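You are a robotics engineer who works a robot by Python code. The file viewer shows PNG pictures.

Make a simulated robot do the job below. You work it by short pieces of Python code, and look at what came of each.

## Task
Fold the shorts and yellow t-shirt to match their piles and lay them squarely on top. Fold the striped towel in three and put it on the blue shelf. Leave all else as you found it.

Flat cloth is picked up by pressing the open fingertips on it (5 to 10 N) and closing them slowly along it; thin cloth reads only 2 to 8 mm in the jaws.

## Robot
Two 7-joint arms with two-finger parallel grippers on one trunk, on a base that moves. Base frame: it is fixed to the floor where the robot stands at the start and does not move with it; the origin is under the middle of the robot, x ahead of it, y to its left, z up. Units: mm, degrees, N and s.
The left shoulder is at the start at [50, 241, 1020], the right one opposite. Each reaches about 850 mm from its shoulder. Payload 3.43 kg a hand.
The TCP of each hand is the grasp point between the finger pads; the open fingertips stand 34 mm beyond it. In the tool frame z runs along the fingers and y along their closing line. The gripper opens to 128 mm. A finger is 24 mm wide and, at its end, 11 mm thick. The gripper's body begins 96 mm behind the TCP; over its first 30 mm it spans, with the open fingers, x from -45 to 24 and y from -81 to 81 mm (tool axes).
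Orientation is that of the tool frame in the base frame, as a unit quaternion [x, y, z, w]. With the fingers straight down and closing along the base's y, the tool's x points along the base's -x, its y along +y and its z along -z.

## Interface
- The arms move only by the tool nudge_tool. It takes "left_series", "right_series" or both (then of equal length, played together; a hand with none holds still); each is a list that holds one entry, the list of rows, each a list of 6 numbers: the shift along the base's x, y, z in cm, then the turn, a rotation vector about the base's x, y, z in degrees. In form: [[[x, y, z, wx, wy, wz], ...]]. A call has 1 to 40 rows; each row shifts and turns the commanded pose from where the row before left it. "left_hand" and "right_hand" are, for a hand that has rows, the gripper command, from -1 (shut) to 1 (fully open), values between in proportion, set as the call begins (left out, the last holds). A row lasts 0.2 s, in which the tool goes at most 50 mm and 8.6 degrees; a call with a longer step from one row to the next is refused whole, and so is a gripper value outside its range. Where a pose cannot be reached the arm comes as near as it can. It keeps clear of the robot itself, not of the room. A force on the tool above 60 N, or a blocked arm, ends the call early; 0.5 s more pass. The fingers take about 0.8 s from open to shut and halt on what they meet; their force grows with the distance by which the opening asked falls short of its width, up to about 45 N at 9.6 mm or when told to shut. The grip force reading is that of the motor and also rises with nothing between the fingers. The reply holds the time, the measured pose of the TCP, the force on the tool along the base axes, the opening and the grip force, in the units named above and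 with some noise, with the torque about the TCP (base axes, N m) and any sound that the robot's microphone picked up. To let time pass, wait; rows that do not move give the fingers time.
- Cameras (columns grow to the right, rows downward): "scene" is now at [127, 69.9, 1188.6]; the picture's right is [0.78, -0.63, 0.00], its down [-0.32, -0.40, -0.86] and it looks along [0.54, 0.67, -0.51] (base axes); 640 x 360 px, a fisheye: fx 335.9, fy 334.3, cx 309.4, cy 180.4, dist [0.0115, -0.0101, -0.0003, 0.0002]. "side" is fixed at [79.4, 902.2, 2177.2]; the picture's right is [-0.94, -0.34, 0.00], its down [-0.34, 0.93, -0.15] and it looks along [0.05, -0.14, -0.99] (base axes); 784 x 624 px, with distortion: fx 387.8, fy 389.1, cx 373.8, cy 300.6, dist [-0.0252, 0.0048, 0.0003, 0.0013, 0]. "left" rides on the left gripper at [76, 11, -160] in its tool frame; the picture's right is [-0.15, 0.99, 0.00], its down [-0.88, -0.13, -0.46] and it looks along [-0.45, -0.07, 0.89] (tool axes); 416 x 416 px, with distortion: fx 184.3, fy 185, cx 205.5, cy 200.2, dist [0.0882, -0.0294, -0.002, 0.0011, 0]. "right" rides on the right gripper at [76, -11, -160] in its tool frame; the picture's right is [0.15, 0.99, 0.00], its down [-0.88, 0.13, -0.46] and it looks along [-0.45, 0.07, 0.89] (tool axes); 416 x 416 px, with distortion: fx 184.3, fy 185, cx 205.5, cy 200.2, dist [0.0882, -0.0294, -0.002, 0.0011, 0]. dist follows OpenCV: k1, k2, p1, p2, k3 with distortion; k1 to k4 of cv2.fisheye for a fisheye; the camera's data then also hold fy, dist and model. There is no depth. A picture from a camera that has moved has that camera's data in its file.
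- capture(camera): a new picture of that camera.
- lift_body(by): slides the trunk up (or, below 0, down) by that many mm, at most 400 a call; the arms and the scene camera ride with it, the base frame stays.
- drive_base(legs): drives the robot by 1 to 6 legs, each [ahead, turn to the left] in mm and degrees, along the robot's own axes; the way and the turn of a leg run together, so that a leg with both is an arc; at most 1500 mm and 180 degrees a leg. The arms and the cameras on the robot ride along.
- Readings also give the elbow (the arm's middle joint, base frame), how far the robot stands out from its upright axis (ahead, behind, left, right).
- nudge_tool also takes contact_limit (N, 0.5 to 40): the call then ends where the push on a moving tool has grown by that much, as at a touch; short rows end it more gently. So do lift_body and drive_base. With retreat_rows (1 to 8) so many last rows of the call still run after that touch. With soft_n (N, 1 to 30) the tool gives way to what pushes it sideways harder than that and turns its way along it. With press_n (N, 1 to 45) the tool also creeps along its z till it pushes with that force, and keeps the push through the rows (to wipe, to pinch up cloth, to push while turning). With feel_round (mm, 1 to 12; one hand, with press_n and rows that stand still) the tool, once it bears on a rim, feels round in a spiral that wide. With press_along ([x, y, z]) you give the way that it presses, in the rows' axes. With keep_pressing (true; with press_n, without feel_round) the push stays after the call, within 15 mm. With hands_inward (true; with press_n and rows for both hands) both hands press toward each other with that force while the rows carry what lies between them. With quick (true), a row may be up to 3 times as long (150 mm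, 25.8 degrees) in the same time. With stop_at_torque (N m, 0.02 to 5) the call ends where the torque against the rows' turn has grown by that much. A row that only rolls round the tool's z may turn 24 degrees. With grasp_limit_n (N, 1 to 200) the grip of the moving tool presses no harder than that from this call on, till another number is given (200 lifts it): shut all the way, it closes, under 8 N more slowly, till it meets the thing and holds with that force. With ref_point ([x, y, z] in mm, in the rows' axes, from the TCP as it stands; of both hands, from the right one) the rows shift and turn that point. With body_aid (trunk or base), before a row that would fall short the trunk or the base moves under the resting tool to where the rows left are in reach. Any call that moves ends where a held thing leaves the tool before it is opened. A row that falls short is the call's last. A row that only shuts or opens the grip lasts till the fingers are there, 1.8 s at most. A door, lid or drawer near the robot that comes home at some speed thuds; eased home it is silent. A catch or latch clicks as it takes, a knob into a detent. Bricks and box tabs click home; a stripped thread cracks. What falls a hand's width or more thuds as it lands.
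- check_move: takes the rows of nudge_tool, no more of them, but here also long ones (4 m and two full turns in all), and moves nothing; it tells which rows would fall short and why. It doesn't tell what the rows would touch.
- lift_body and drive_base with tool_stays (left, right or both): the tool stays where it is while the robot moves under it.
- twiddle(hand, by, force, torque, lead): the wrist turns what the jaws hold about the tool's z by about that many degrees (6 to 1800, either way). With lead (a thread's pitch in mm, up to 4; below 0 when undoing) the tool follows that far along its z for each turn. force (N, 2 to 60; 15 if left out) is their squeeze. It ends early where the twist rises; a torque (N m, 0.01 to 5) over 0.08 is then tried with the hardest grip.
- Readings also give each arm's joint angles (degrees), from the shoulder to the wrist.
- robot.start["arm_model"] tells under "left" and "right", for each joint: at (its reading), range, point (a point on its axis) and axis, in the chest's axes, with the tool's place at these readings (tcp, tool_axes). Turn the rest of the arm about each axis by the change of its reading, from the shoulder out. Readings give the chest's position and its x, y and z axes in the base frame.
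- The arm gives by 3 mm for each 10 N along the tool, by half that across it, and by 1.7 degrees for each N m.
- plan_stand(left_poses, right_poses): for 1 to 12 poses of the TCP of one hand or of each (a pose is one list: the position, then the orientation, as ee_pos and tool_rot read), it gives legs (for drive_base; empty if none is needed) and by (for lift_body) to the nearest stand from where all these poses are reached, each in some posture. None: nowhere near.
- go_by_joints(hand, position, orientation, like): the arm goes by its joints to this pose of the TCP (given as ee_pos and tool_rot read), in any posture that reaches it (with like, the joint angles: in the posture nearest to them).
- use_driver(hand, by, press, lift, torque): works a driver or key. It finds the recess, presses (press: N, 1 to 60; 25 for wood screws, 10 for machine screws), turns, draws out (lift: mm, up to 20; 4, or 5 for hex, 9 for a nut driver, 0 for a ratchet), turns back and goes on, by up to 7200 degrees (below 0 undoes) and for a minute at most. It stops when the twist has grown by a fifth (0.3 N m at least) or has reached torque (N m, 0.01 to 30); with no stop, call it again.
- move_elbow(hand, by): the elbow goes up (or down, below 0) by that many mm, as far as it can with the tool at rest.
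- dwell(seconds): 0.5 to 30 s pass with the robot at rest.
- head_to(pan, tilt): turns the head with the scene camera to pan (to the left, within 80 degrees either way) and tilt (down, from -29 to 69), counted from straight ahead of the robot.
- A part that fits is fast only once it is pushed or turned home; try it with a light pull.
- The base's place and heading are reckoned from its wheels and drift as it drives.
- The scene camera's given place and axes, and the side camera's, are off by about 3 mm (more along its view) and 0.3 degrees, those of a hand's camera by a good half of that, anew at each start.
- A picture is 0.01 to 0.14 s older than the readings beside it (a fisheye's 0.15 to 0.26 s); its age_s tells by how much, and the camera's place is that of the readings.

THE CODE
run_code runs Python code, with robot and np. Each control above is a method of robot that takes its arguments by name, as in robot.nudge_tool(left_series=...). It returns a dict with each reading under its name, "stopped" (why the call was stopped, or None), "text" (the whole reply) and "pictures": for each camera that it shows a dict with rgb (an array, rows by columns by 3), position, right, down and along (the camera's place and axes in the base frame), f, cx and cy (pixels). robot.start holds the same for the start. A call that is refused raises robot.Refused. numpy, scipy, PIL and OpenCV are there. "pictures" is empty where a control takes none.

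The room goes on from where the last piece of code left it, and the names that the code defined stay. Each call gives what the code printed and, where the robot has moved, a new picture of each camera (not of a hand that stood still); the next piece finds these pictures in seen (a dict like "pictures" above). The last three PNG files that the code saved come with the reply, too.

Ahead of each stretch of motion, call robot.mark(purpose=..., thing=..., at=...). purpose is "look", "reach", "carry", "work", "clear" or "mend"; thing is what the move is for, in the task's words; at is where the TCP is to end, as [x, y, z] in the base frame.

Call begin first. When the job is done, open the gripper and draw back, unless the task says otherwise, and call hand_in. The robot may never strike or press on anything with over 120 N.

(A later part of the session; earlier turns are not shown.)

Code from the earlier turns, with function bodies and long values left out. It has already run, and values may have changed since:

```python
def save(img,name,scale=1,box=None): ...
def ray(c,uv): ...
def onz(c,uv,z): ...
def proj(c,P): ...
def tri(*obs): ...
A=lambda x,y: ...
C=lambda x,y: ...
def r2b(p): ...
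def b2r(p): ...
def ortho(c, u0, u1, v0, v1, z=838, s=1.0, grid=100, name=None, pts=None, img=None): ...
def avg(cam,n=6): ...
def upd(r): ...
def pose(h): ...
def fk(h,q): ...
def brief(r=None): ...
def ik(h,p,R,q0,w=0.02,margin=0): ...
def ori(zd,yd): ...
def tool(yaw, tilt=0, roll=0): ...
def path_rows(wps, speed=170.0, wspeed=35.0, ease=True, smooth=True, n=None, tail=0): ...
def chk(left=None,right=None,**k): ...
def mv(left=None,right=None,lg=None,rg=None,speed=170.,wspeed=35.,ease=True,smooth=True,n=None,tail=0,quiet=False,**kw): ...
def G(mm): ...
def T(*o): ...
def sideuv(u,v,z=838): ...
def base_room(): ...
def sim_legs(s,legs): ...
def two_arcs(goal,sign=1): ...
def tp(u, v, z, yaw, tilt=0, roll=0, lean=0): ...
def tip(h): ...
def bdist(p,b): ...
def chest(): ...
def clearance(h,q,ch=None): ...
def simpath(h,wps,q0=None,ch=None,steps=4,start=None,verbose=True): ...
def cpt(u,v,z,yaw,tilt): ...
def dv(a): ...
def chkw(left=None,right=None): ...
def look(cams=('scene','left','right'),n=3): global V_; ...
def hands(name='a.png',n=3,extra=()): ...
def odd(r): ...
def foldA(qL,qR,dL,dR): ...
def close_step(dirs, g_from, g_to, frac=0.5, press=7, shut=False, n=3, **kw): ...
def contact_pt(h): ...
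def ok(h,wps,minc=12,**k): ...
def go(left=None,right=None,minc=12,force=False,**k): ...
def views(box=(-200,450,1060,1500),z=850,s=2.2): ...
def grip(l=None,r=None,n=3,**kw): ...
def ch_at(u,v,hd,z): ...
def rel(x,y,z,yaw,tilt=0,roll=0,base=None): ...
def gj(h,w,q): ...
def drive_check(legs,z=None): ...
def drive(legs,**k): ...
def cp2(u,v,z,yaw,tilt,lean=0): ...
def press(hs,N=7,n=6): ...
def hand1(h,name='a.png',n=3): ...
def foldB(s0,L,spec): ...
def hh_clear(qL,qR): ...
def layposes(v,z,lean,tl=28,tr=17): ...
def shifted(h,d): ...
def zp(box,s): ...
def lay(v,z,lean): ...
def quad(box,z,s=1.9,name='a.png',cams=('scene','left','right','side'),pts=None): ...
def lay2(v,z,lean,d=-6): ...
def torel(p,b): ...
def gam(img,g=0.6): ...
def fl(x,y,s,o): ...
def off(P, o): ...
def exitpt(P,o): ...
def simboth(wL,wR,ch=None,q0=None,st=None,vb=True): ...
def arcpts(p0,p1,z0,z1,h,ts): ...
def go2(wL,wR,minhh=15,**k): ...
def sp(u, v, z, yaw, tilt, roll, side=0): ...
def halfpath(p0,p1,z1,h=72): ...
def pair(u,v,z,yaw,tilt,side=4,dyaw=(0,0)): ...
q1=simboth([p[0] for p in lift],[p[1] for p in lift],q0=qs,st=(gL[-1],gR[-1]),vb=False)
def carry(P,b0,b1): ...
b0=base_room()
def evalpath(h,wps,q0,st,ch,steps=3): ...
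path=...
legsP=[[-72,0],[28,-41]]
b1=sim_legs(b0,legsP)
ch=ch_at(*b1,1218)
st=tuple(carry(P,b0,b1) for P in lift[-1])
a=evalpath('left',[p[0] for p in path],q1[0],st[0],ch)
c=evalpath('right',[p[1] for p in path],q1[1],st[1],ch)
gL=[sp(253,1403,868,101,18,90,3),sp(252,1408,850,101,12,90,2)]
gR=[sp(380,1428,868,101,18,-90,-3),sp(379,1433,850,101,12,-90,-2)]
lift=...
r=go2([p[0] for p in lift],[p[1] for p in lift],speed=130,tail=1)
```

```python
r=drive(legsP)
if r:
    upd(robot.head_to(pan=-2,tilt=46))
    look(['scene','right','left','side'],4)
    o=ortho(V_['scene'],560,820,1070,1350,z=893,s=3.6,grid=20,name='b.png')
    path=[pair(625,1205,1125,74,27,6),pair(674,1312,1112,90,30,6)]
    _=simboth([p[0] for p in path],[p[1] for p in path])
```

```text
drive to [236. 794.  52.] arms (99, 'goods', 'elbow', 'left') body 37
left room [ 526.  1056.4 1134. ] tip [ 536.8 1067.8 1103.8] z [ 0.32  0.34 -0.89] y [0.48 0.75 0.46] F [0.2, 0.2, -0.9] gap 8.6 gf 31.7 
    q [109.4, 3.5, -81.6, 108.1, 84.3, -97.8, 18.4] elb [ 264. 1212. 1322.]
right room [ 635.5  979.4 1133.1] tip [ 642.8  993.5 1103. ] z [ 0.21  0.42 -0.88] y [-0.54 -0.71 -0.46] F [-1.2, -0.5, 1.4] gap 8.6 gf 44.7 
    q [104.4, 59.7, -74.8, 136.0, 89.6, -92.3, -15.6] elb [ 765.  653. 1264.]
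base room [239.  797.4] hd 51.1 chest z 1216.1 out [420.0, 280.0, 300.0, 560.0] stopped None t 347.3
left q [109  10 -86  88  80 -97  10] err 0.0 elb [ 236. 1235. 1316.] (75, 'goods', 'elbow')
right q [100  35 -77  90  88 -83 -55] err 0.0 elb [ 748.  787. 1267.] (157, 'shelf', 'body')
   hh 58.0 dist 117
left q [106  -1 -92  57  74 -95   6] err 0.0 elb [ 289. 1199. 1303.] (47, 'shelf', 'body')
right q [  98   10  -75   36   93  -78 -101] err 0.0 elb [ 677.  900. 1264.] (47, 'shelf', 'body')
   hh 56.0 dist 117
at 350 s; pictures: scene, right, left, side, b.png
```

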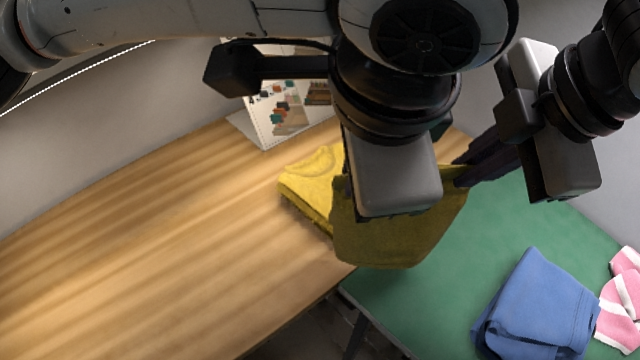

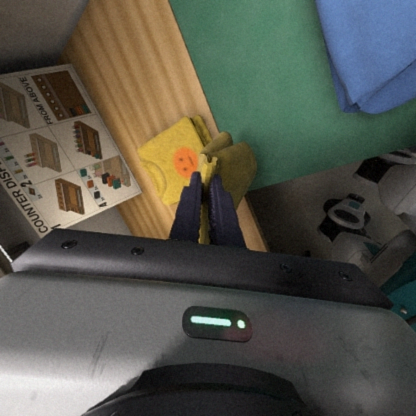

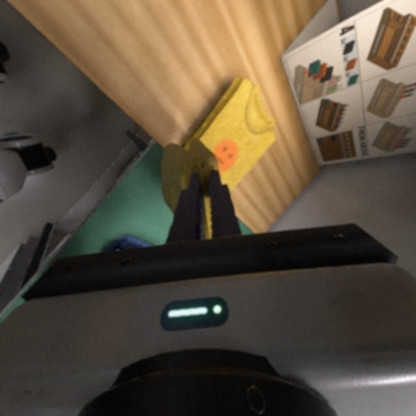

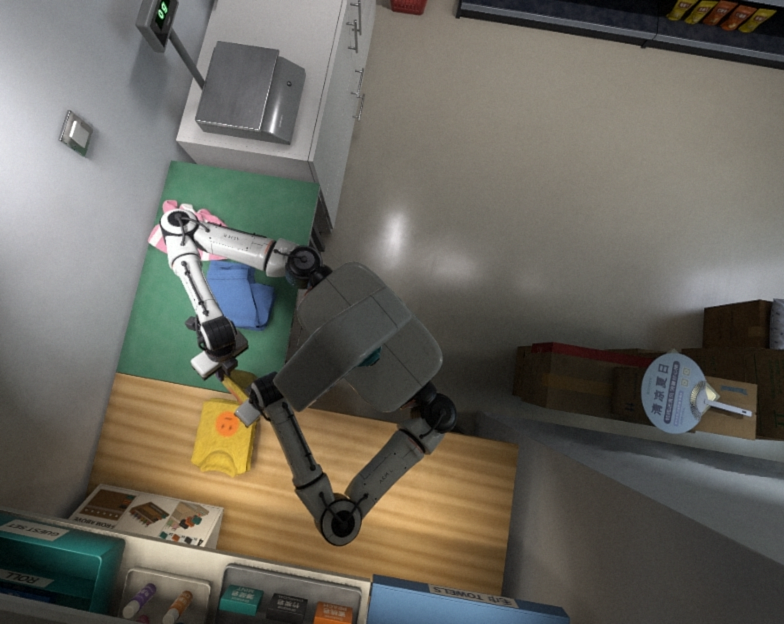

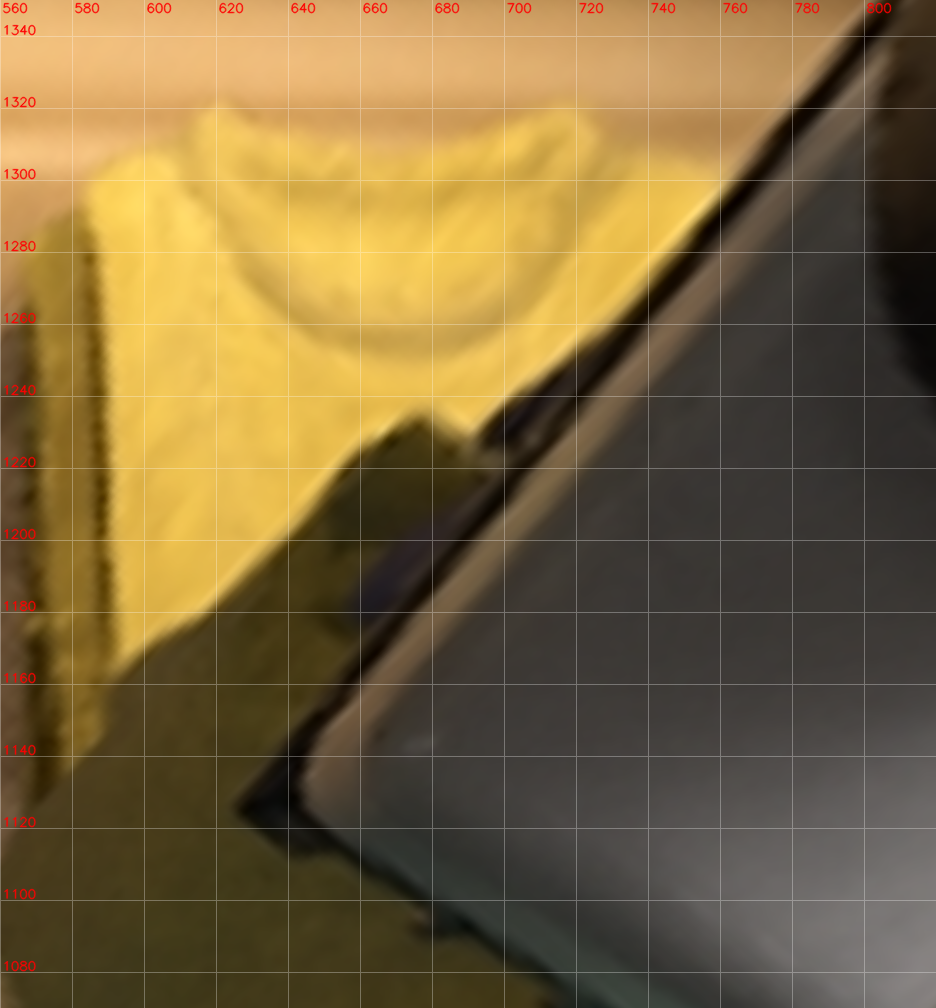

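```python
save(gam(V_['scene']['rgb'],0.7),'a.png',6,(315,150,475,285))
save(gam(V_['left']['rgb'],0.7),'b.png',10,(150,120,240,220))
save(gam(V_['right']['rgb'],0.7),'c.png',10,(180,115,270,215))
S,L_,R_=V_['scene'],V_['left'],V_['right']
c0=(tip('left')+tip('right'))/2; yw=np.degrees(np.arctan2(*(tip('right')-tip('left'))[[1,0]]))+90; print(c0,yw)
def loc(p): d=p-c0; return np.round([d[:2]@dv(yw-90),d[:2]@dv(yw),d[2]])
for nm,o in (('hemL',((S,(337,257)),(L_,(171,143.5)))),('hemR',((S,(410,267)),(R_,(243,141))))):
    p,e=T(*o); print(nm,p,e,loc(p))
```

```text
[ 589.77556357 1030.76061328 1103.33736183] 54.948958818520076
hemL [ 550. 1092.  900.] [2.1, 2.1] [ -68.   27. -203.]
hemR [ 661. 1019.  844.] [8.6, 8.6] [  65.   31. -259.]
at 350 s; pictures: a.png, b.png, c.png
```

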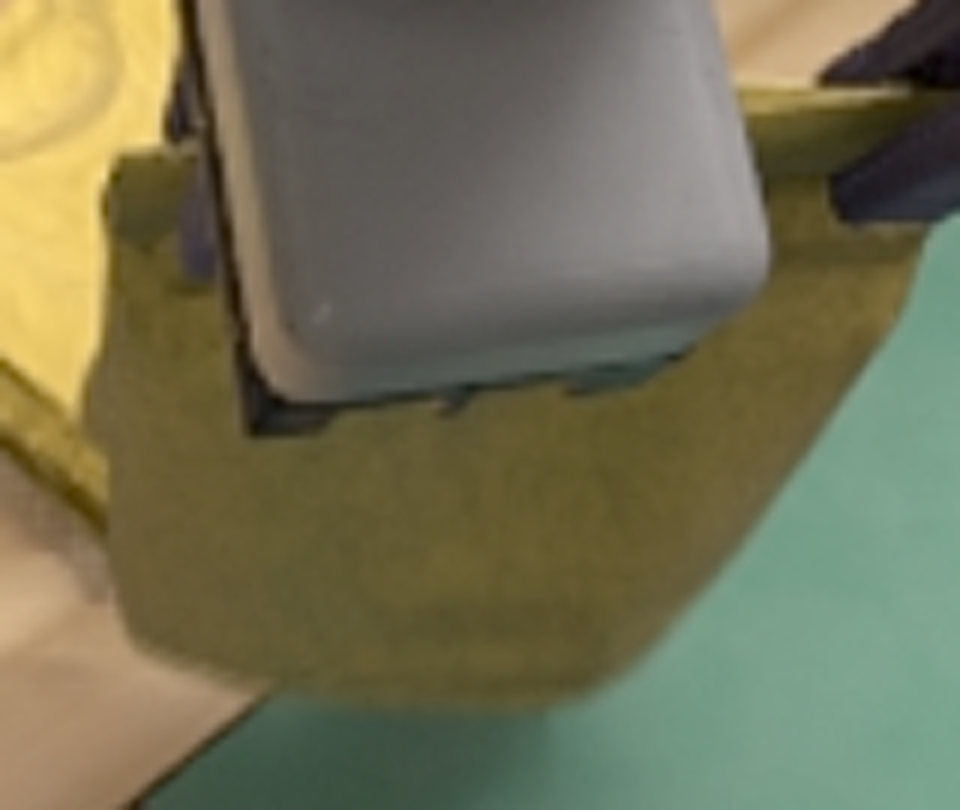

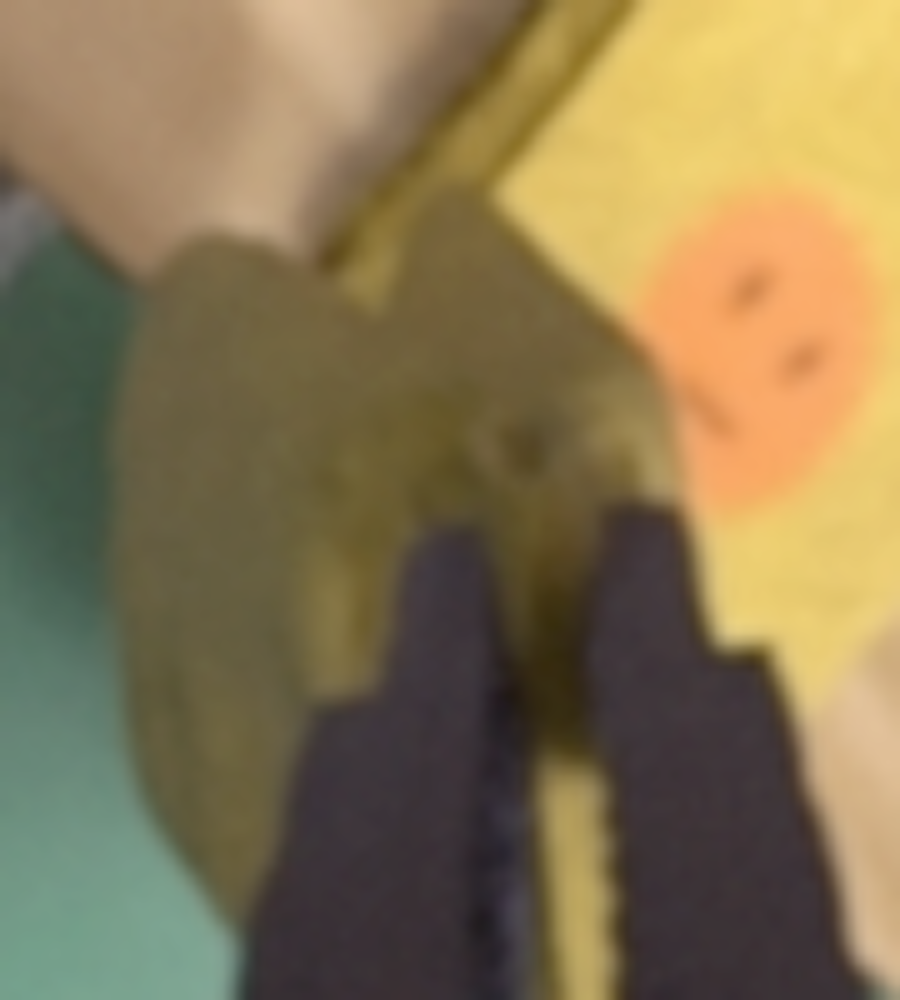

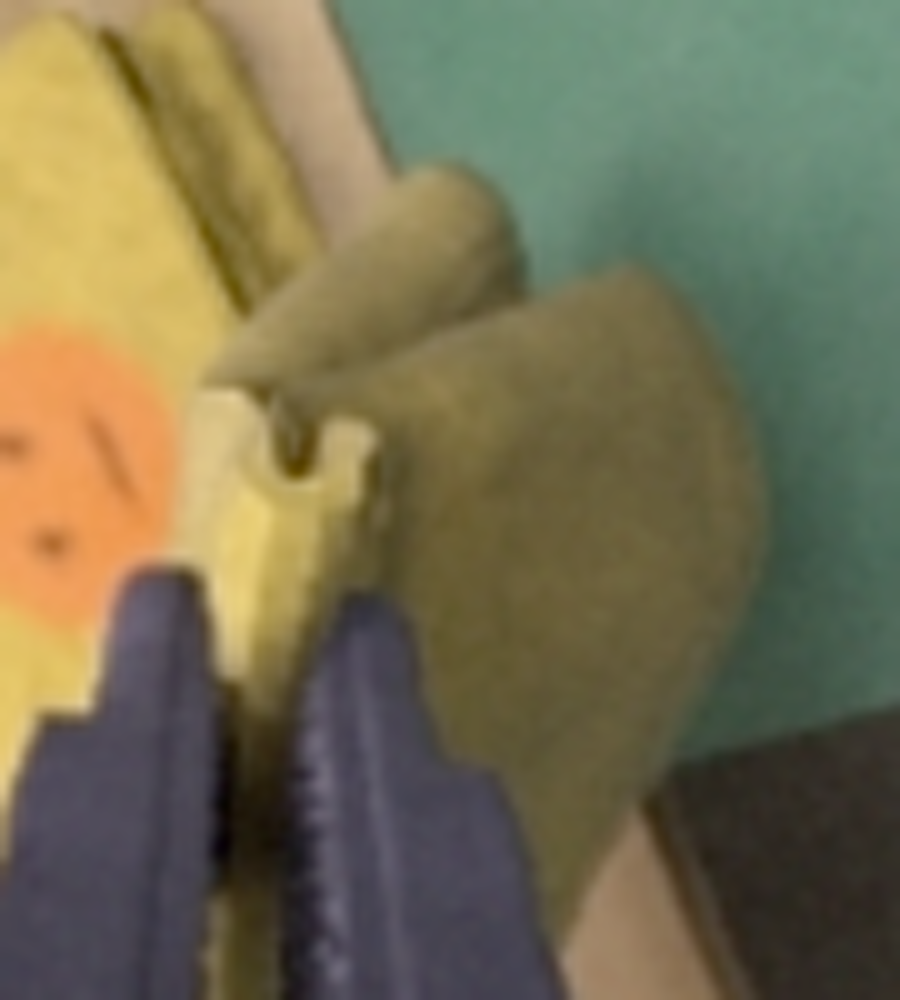

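```python
for dz in (-160,-180):
    z=c0[2]+dz
    print(dz,'hemL',loc(b2r(onz(L_,(171,143.5),z))),loc(b2r(onz(S,(336.5,256),z))),'hemR',loc(b2r(onz(R_,(243,141.5),z))),loc(b2r(onz(S,(420,260),z))),'hem mid',loc(b2r(onz(S,(385,268.5),z))),'shL',loc(b2r(onz(L_,(195.5,138.5),z))),'shR',loc(b2r(onz(R_,(224,131.5),z))))
```

```text
-160 hemL [ -75.   16. -160.] [ -76.    3. -160.] hemR [  82.   12. -160.] [  46.  -20. -160.] hem mid [ -10.  -26. -160.] shL [ -74.   65. -160.] shR [  91.   50. -160.]
-180 hemL [ -71.   22. -180.] [ -73.   15. -180.] hemR [  78.   17. -180.] [  55.   -9. -180.] hem mid [  -4.  -16. -180.] shL [ -69.   73. -180.] shR [  88.   58. -180.]
at 350 s; pictures: none, as the robot has not moved
```

```python
path=[pair(625,1200,1128,74,27,5),pair(671,1306,1122,91,30,5)]
path2=[pair(671,1298,1084,91,30,5),pair(671,1258,1064,91,31,5),pair(671,1207,1036,91,32,5),pair(671,1166,992,91,34,5),pair(672,1146,945,91,36,5),pair(672,1142,926,91,37,5)]
qq=simboth([p[0] for p in path+path2],[p[1] for p in path+path2])
r=go2([p[0] for p in path],[p[1] for p in path],speed=150,tail=2)
look(['scene','right','left','side'],3)
save(gam(V_['scene']['rgb'],0.8),'b.png',4,(220,50,480,270))
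hands()
```

```text
left q [109   9 -86  87  81 -98  10] err 0.0 elb [ 240. 1231. 1319.] (79, 'goods', 'elbow')
right q [101  35 -77  91  88 -84 -55] err 0.0 elb [ 748.  785. 1269.] (162, 'shelf', 'body')
   hh 54.0 dist 117
left q [108  -3 -92  56  75 -97   7] err 0.0 elb [ 293. 1193. 1309.] (59, 'shelf', 'body')
right q [  99   11  -75   38   93  -79 -101] err 0.0 elb [ 681.  895. 1268.] (56, 'shelf', 'body')
   hh 53.0 dist 117
left q [104  -2 -93  61  74 -95  11] err 0.0 elb [ 292. 1200. 1292.] (56, 'shelf', 'body')
right q [ 94  16 -76  47  91 -75 -97] err 0.0 elb [ 700.  878. 1245.] (52, 'shelf', 'body')
   hh 53.0 dist 117
left q [103  -3 -94  67  73 -97  19] err 0.0 elb [ 299. 1195. 1286.] (65, 'shelf', 'body')
right q [ 91  27 -76  66  90 -73 -91] err 0.0 elb [ 734.  829. 1226.] (62, 'shelf', 'body')
   hh 52.0 dist 117
left q [101  -7 -95  72  72 -98  28] err 0.0 elb [ 314. 1182. 1275.] (109, 'shelf', 'body')
right q [ 87  39 -76  82  89 -69 -86] err 0.0 elb [ 757.  770. 1206.] (107, 'shelf', 'body')
   hh 52.0 dist 117
left q [ 98 -12 -99  75  70 -98  37] err 0.0 elb [ 333. 1164. 1253.] (122, 'shelf', 'elbow')
right q [ 80  48 -77  94  86 -62 -84] err 0.0 elb [ 766.  718. 1184.] (160, 'shelf', 'body')
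   hh 51.0 dist 117
left q [  93  -16 -103   74   66  -97   41] err 0.0 elb [ 346. 1147. 1227.] (138, 'shelf', 'elbow')
right q [ 74  53 -78  98  82 -54 -85] err 0.0 elb [ 766.  688. 1165.] (157, 'green', 'body')
   hh 50.0 dist 117
left q [  91  -18 -106   72   65  -96   43] err 0.0 elb [ 351. 1141. 1216.] (136, 'green', 'body')
right q [ 72  54 -79  99  81 -50 -85] err 0.0 elb [ 764.  681. 1158.] (136, 'green', 'body')
   hh 50.0 dist 117
hh 53.0
left sim: err 0.0 clear (59, 'shelf', 'body') q [108  -3 -92  56  75 -97   7]
right sim: err 0.0 clear (56, 'shelf', 'body') q [  99   11  -74   38   92  -79 -101]
every row is in reach
left room [ 605.2 1287.5 1150.9] tip [ 607.4 1304.6 1121.6] z [ 0.07  0.5  -0.86] y [-0.06  0.86  0.5 ] F [-0.3, 0.3, -0.4] gap 8.6 gf 33.2 
    q [107.0, -2.8, -90.5, 56.0, 74.2, -97.6, 6.2] elb [ 294. 1193. 1306.]
right room [ 738.3 1289.7 1151.2] tip [ 735.5 1306.7 1121.9] z [-0.08  0.5  -0.86] y [-0.03 -0.87 -0.5 ] F [-1.1, 0.4, -0.4] gap 8.6 gf 44.7 
    q [98.1, 11.3, -72.7, 38.8, 90.7, -79.4, -100.1] elb [ 681.  895. 1265.]
base room [239.  797.4] hd 51.1 chest z 1216.2 out [730.0, 280.0, 290.0, 350.0] stopped None t 352.8
at 355 s; pictures: scene, right, left, side, b.png, a.png
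```

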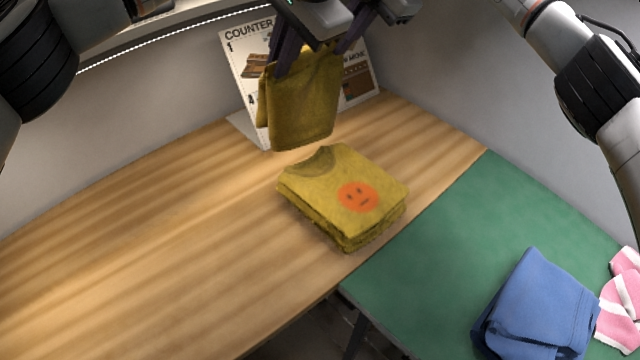

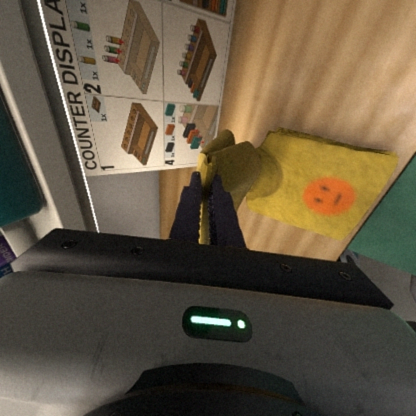

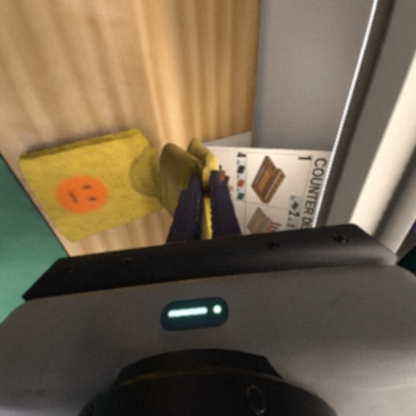

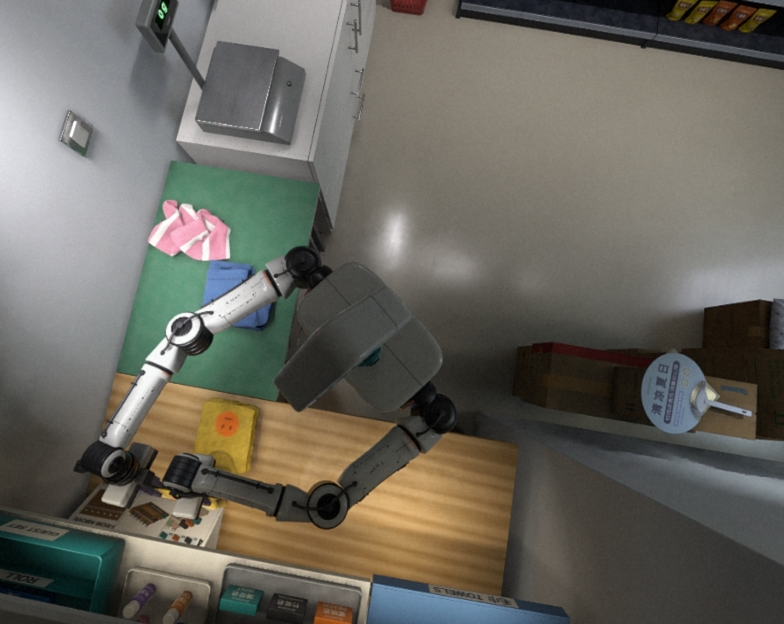

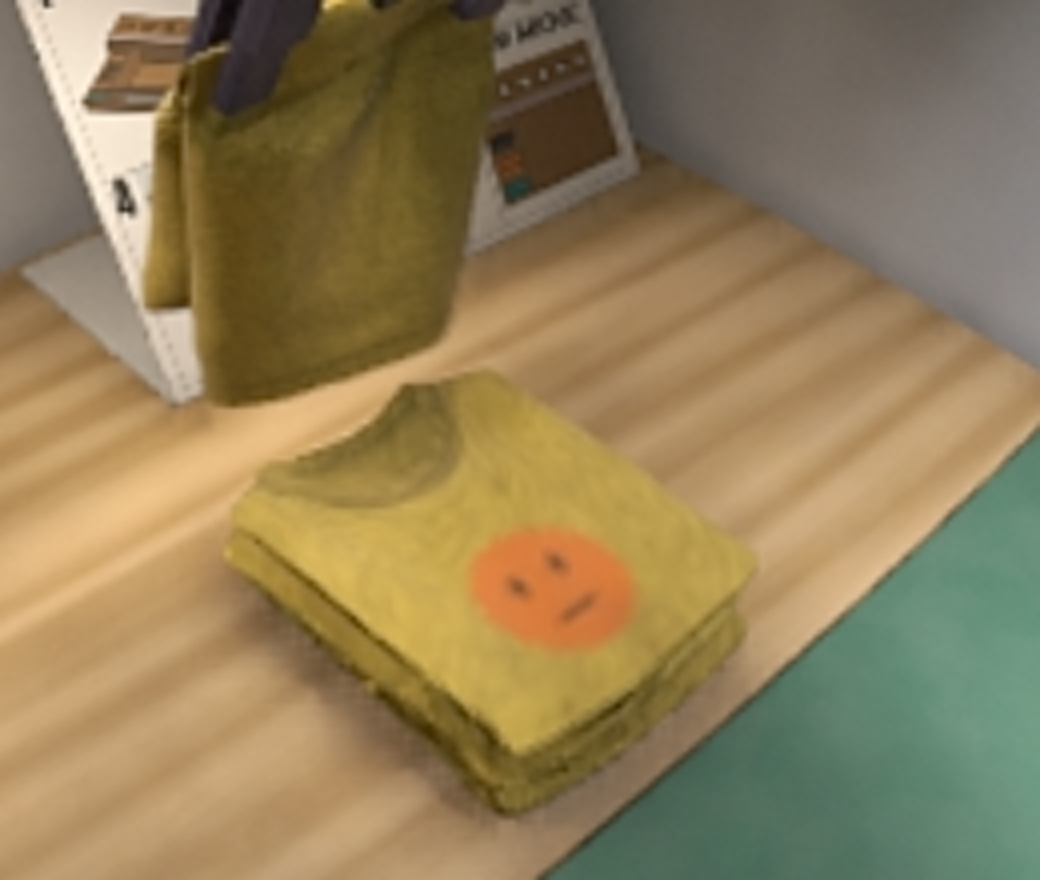

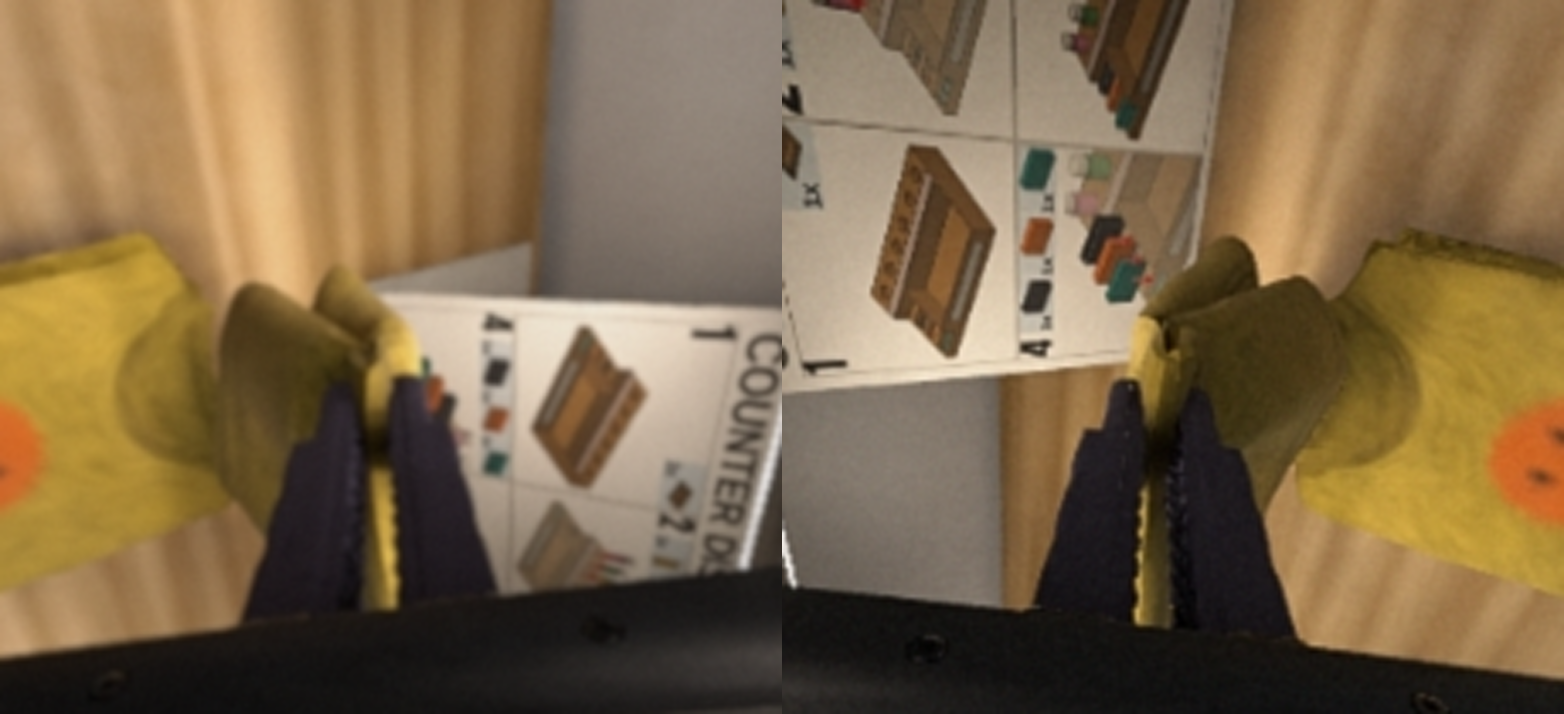

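```python
S,L_,R_=V_['scene'],V_['left'],V_['right']
print('hemL',T((S,(220+207/4,50+400/4)),(L_,(171,143.5))))
print('hemR',T((S,(220+448/4,50+335/4)),(R_,(242,141.5))))
print('shL',T((S,(220+148/4,50+305/4)),(L_,(194.5,138.5))))
for nm,sp_,lp in (('print',(358,197),(82.5,194)),):
    print(nm,T((S,sp_),(L_,lp),(R_,(329,196.5))))
```

```text
Traceback (most recent call last):
  File "code126", line 1, in <module>
    S,L_,R_=V_['scene'],V_['left'],V_['right']
            ~~^^^^^^^^^
KeyError: 'scene'
at 355 s; pictures: none, as the robot has not moved
```

```python
look(['scene','right','left'],4)
S,L_,R_=V_['scene'],V_['left'],V_['right']
save(gam(S['rgb'],0.7),'a.png',8,(245,70,365,170)); save(gam(L_['rgb'],0.7),'b.png',10,(150,120,240,220)); save(gam(R_['rgb'],0.7),'c.png',10,(180,115,270,215))
print('hemL',T((S,(220+207/4,50+400/4)),(L_,(171,143.5))))
print('hemR',T((S,(220+448/4,50+335/4)),(R_,(242,141.5))))
print('shL',T((S,(220+148/4,50+305/4)),(L_,(194.5,138.5))))
print('print',T((S,(358,197)),(L_,(82.5,194)),(R_,(329,196.5))))
```

```text
hemL (array([ 605., 1339.,  931.]), [1.1, 1.1])
hemR (array([ 744., 1330.,  915.]), [12.6, 12.6])
shL (array([ 594., 1367.,  979.]), [0.7, 0.7])
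print (array([ 671., 1162.,  895.]), [1.5, 0.8, 1.8])
at 355 s; pictures: a.png, b.png, c.png
```

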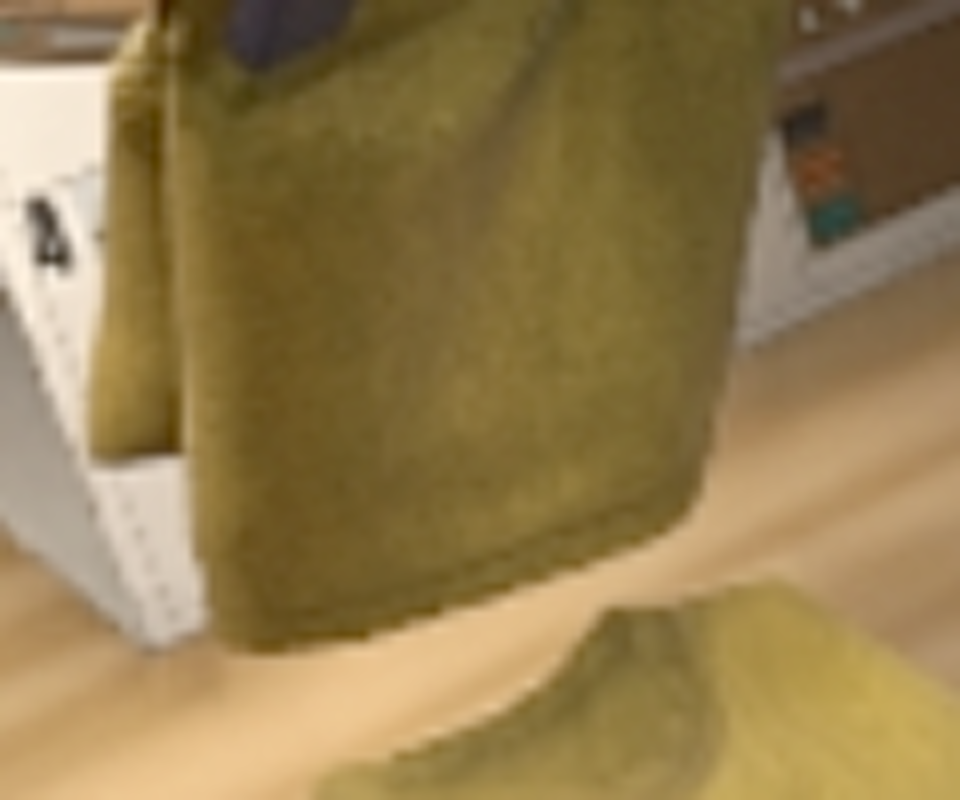

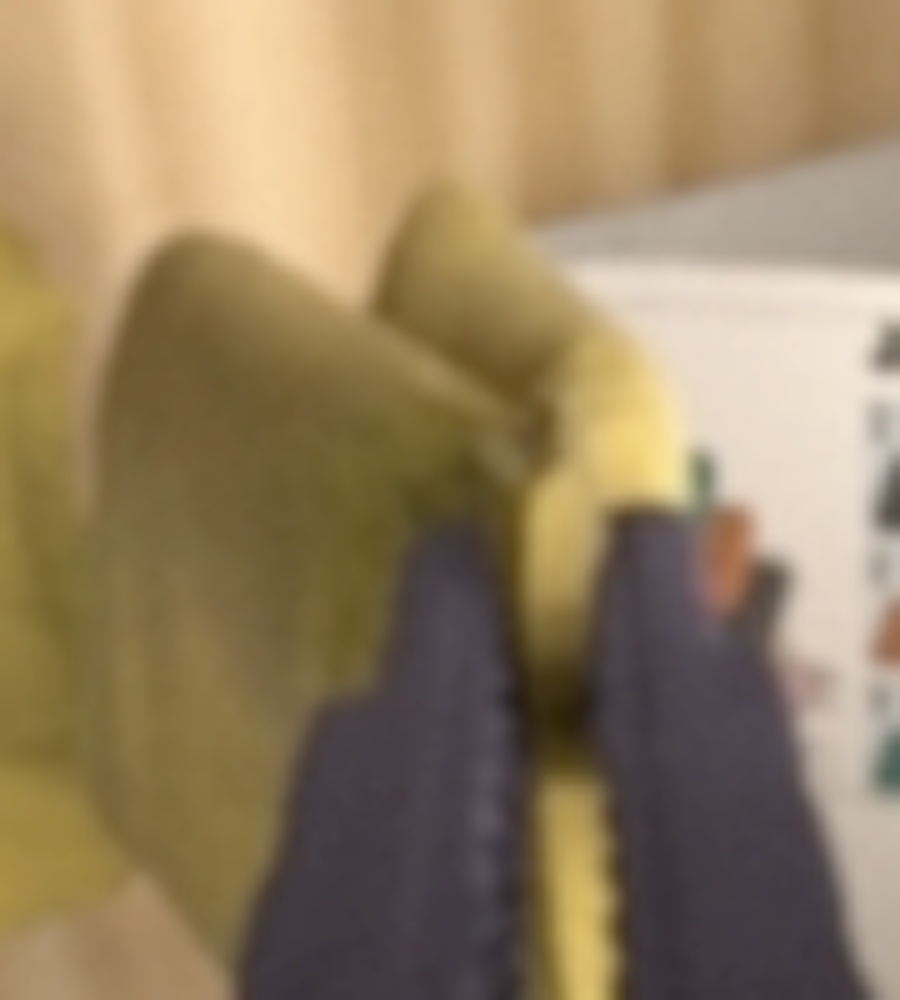

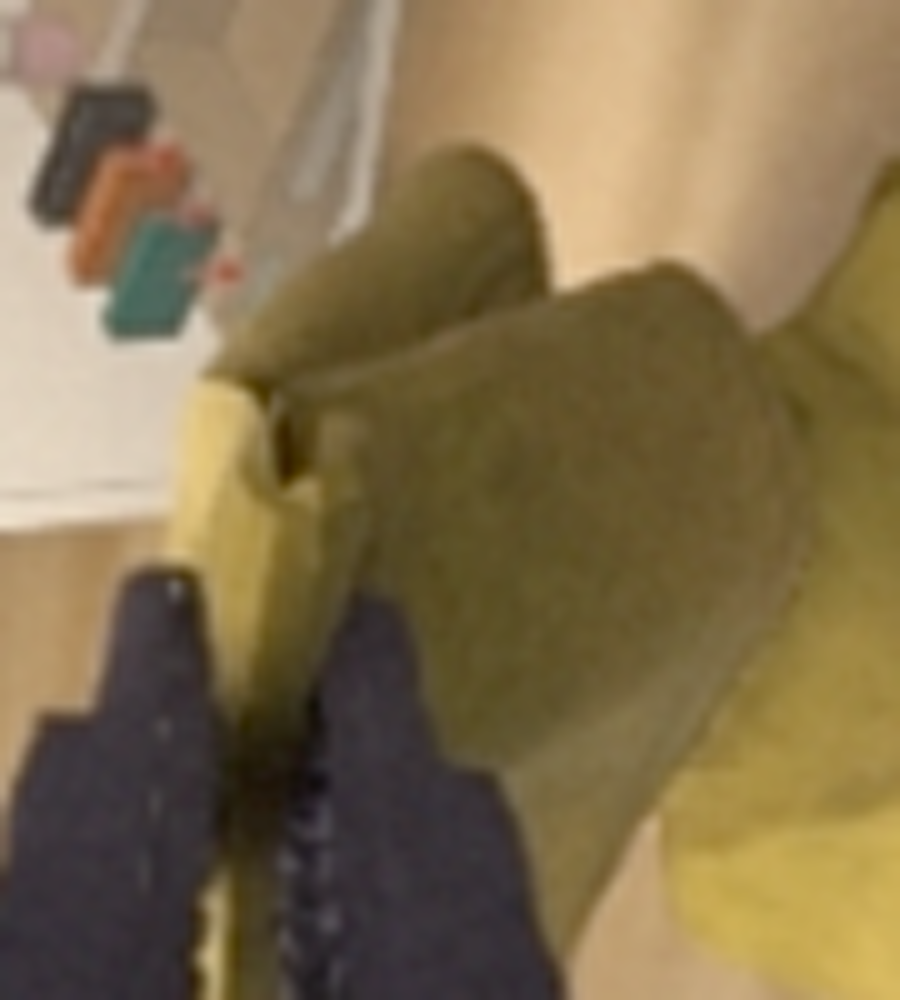

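```python
path2=[pair(672,1286,1091,91,30,5),pair(672,1246,1072,91,31,5),pair(672,1201,1042,91,32,5),pair(672,1164,998,91,34,5),pair(672,1145,950,91,36,5),pair(672,1141,922,91,38,5)]
r=go2([p[0] for p in path2],[p[1] for p in path2],speed=110,tail=1)
look(['scene','right','left','side'],4)
o=ortho(V_['left'],540,820,1060,1370,z=905,s=3.2,grid=20,name='a.png')
o=ortho(V_['right'],540,820,1060,1370,z=905,s=3.2,grid=20,name='b.png')
o=ortho(V_['side'],540,820,1060,1370,z=905,s=3.2,grid=20,name='c.png')
```

```text
hh 49.0
left sim: err 0.0 clear (63, 'shelf', 'body') q [  90  -18 -106   72   63  -97   43]
right sim: err 0.0 clear (59, 'shelf', 'body') q [ 69  55 -77  99  79 -50 -85]
every row is in reach
left room [ 606.1 1118.5  949.4] tip [ 608.  1139.4  922.6] z [ 0.06  0.61 -0.79] y [-0.07  0.79  0.61] F [1.8, -0.8, 1.1] gap 8.3 gf 33.2 
    q [87.0, -17.7, -102.6, 71.9, 59.4, -99.6, 41.8] elb [ 351. 1140. 1197.]
right room [ 738.6 1121.6  949.6] tip [ 735.9 1142.4  922.9] z [-0.08  0.61 -0.79] y [-0.04 -0.79 -0.61] F [-1.7, -1.5, 3.6] gap 8.6 gf 45.0 
    q [70.9, 54.9, -79.3, 99.2, 80.4, -48.5, -85.0] elb [ 765.  677. 1156.]
base room [239.  797.4] hd 51.1 chest z 1216.2 out [600.0, 280.0, 300.0, 550.0] stopped None t 359.0
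at 359 s; pictures: scene, right, left, side, a.png, b.png, c.png
```

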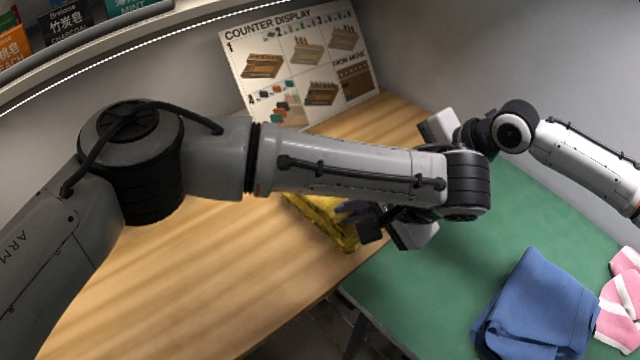

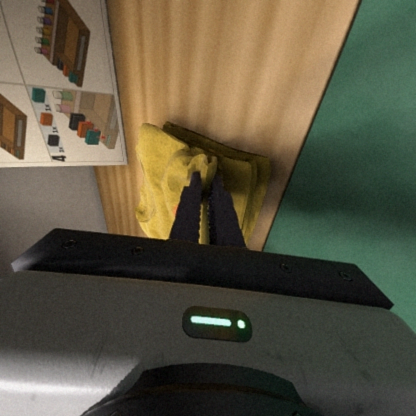

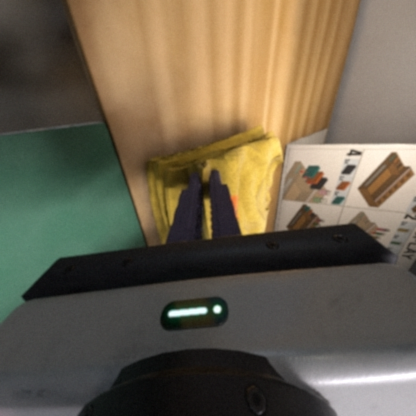

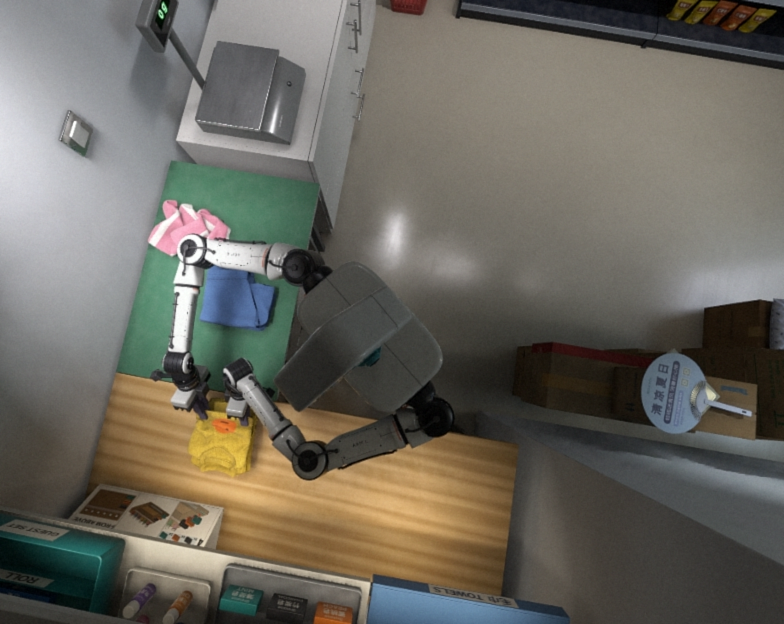

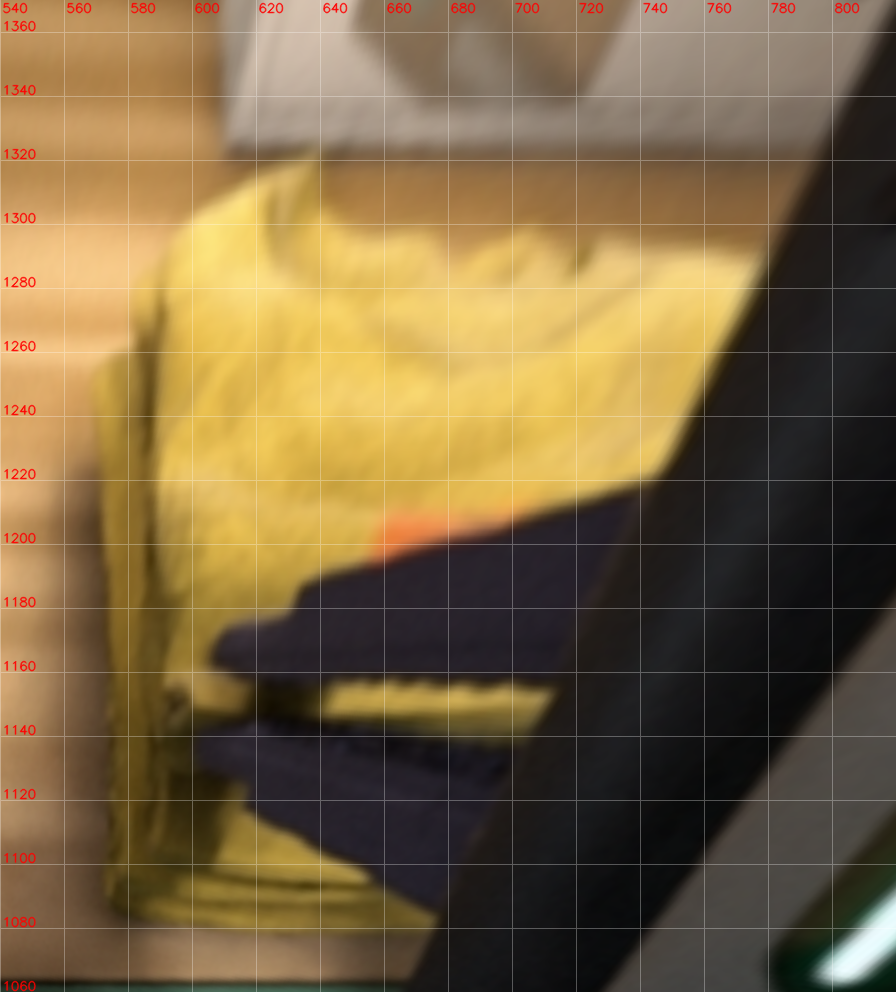

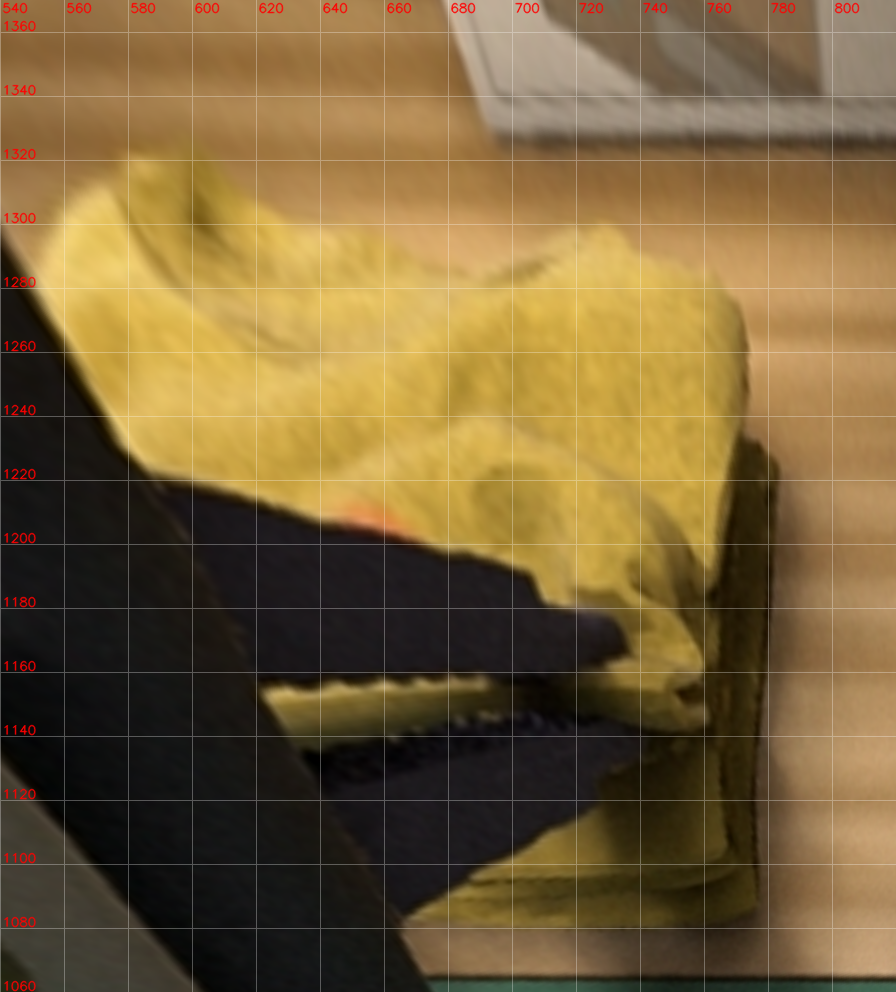

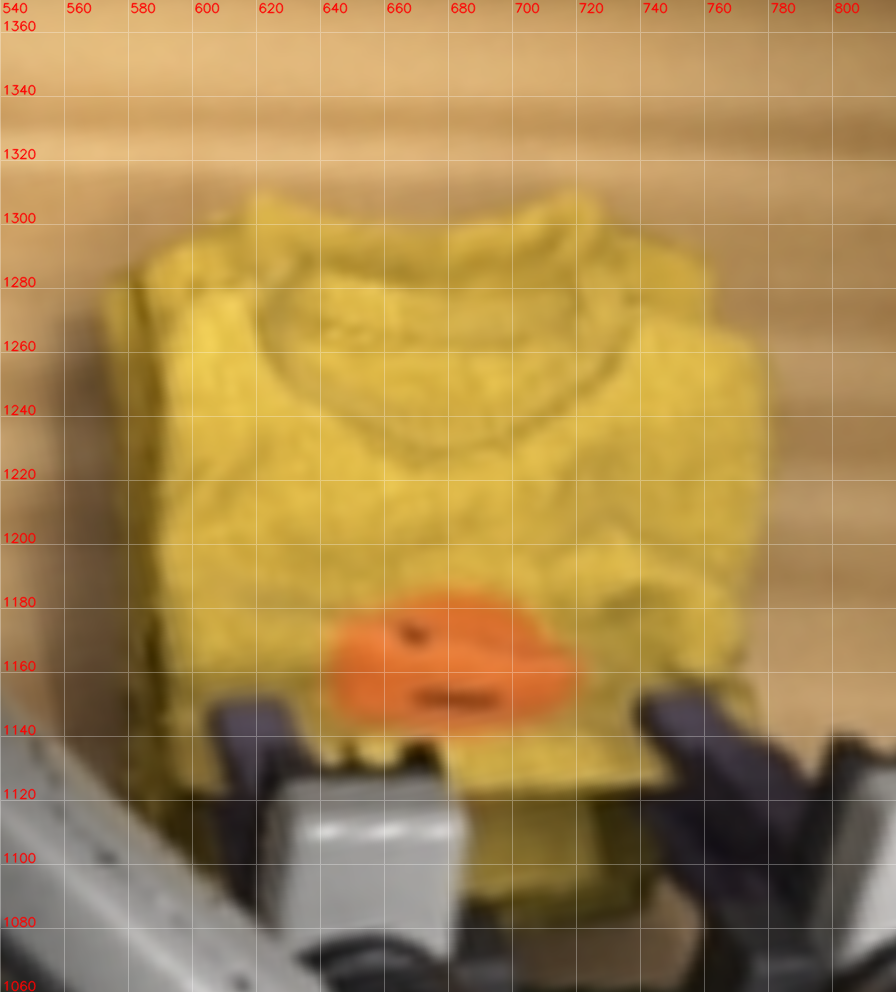

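```python
look(['scene','right','left','side'],8)
save(gam(V_['left']['rgb'],0.7),'a.png',6.5,(135,110,295,250))
save(gam(V_['right']['rgb'],0.7),'b.png',6.5,(125,110,285,255))
save(gam(V_['scene']['rgb'],0.7),'c.png',9,(270,175,390,265))
```

```text
at 359 s; pictures: a.png, b.png, c.png
```

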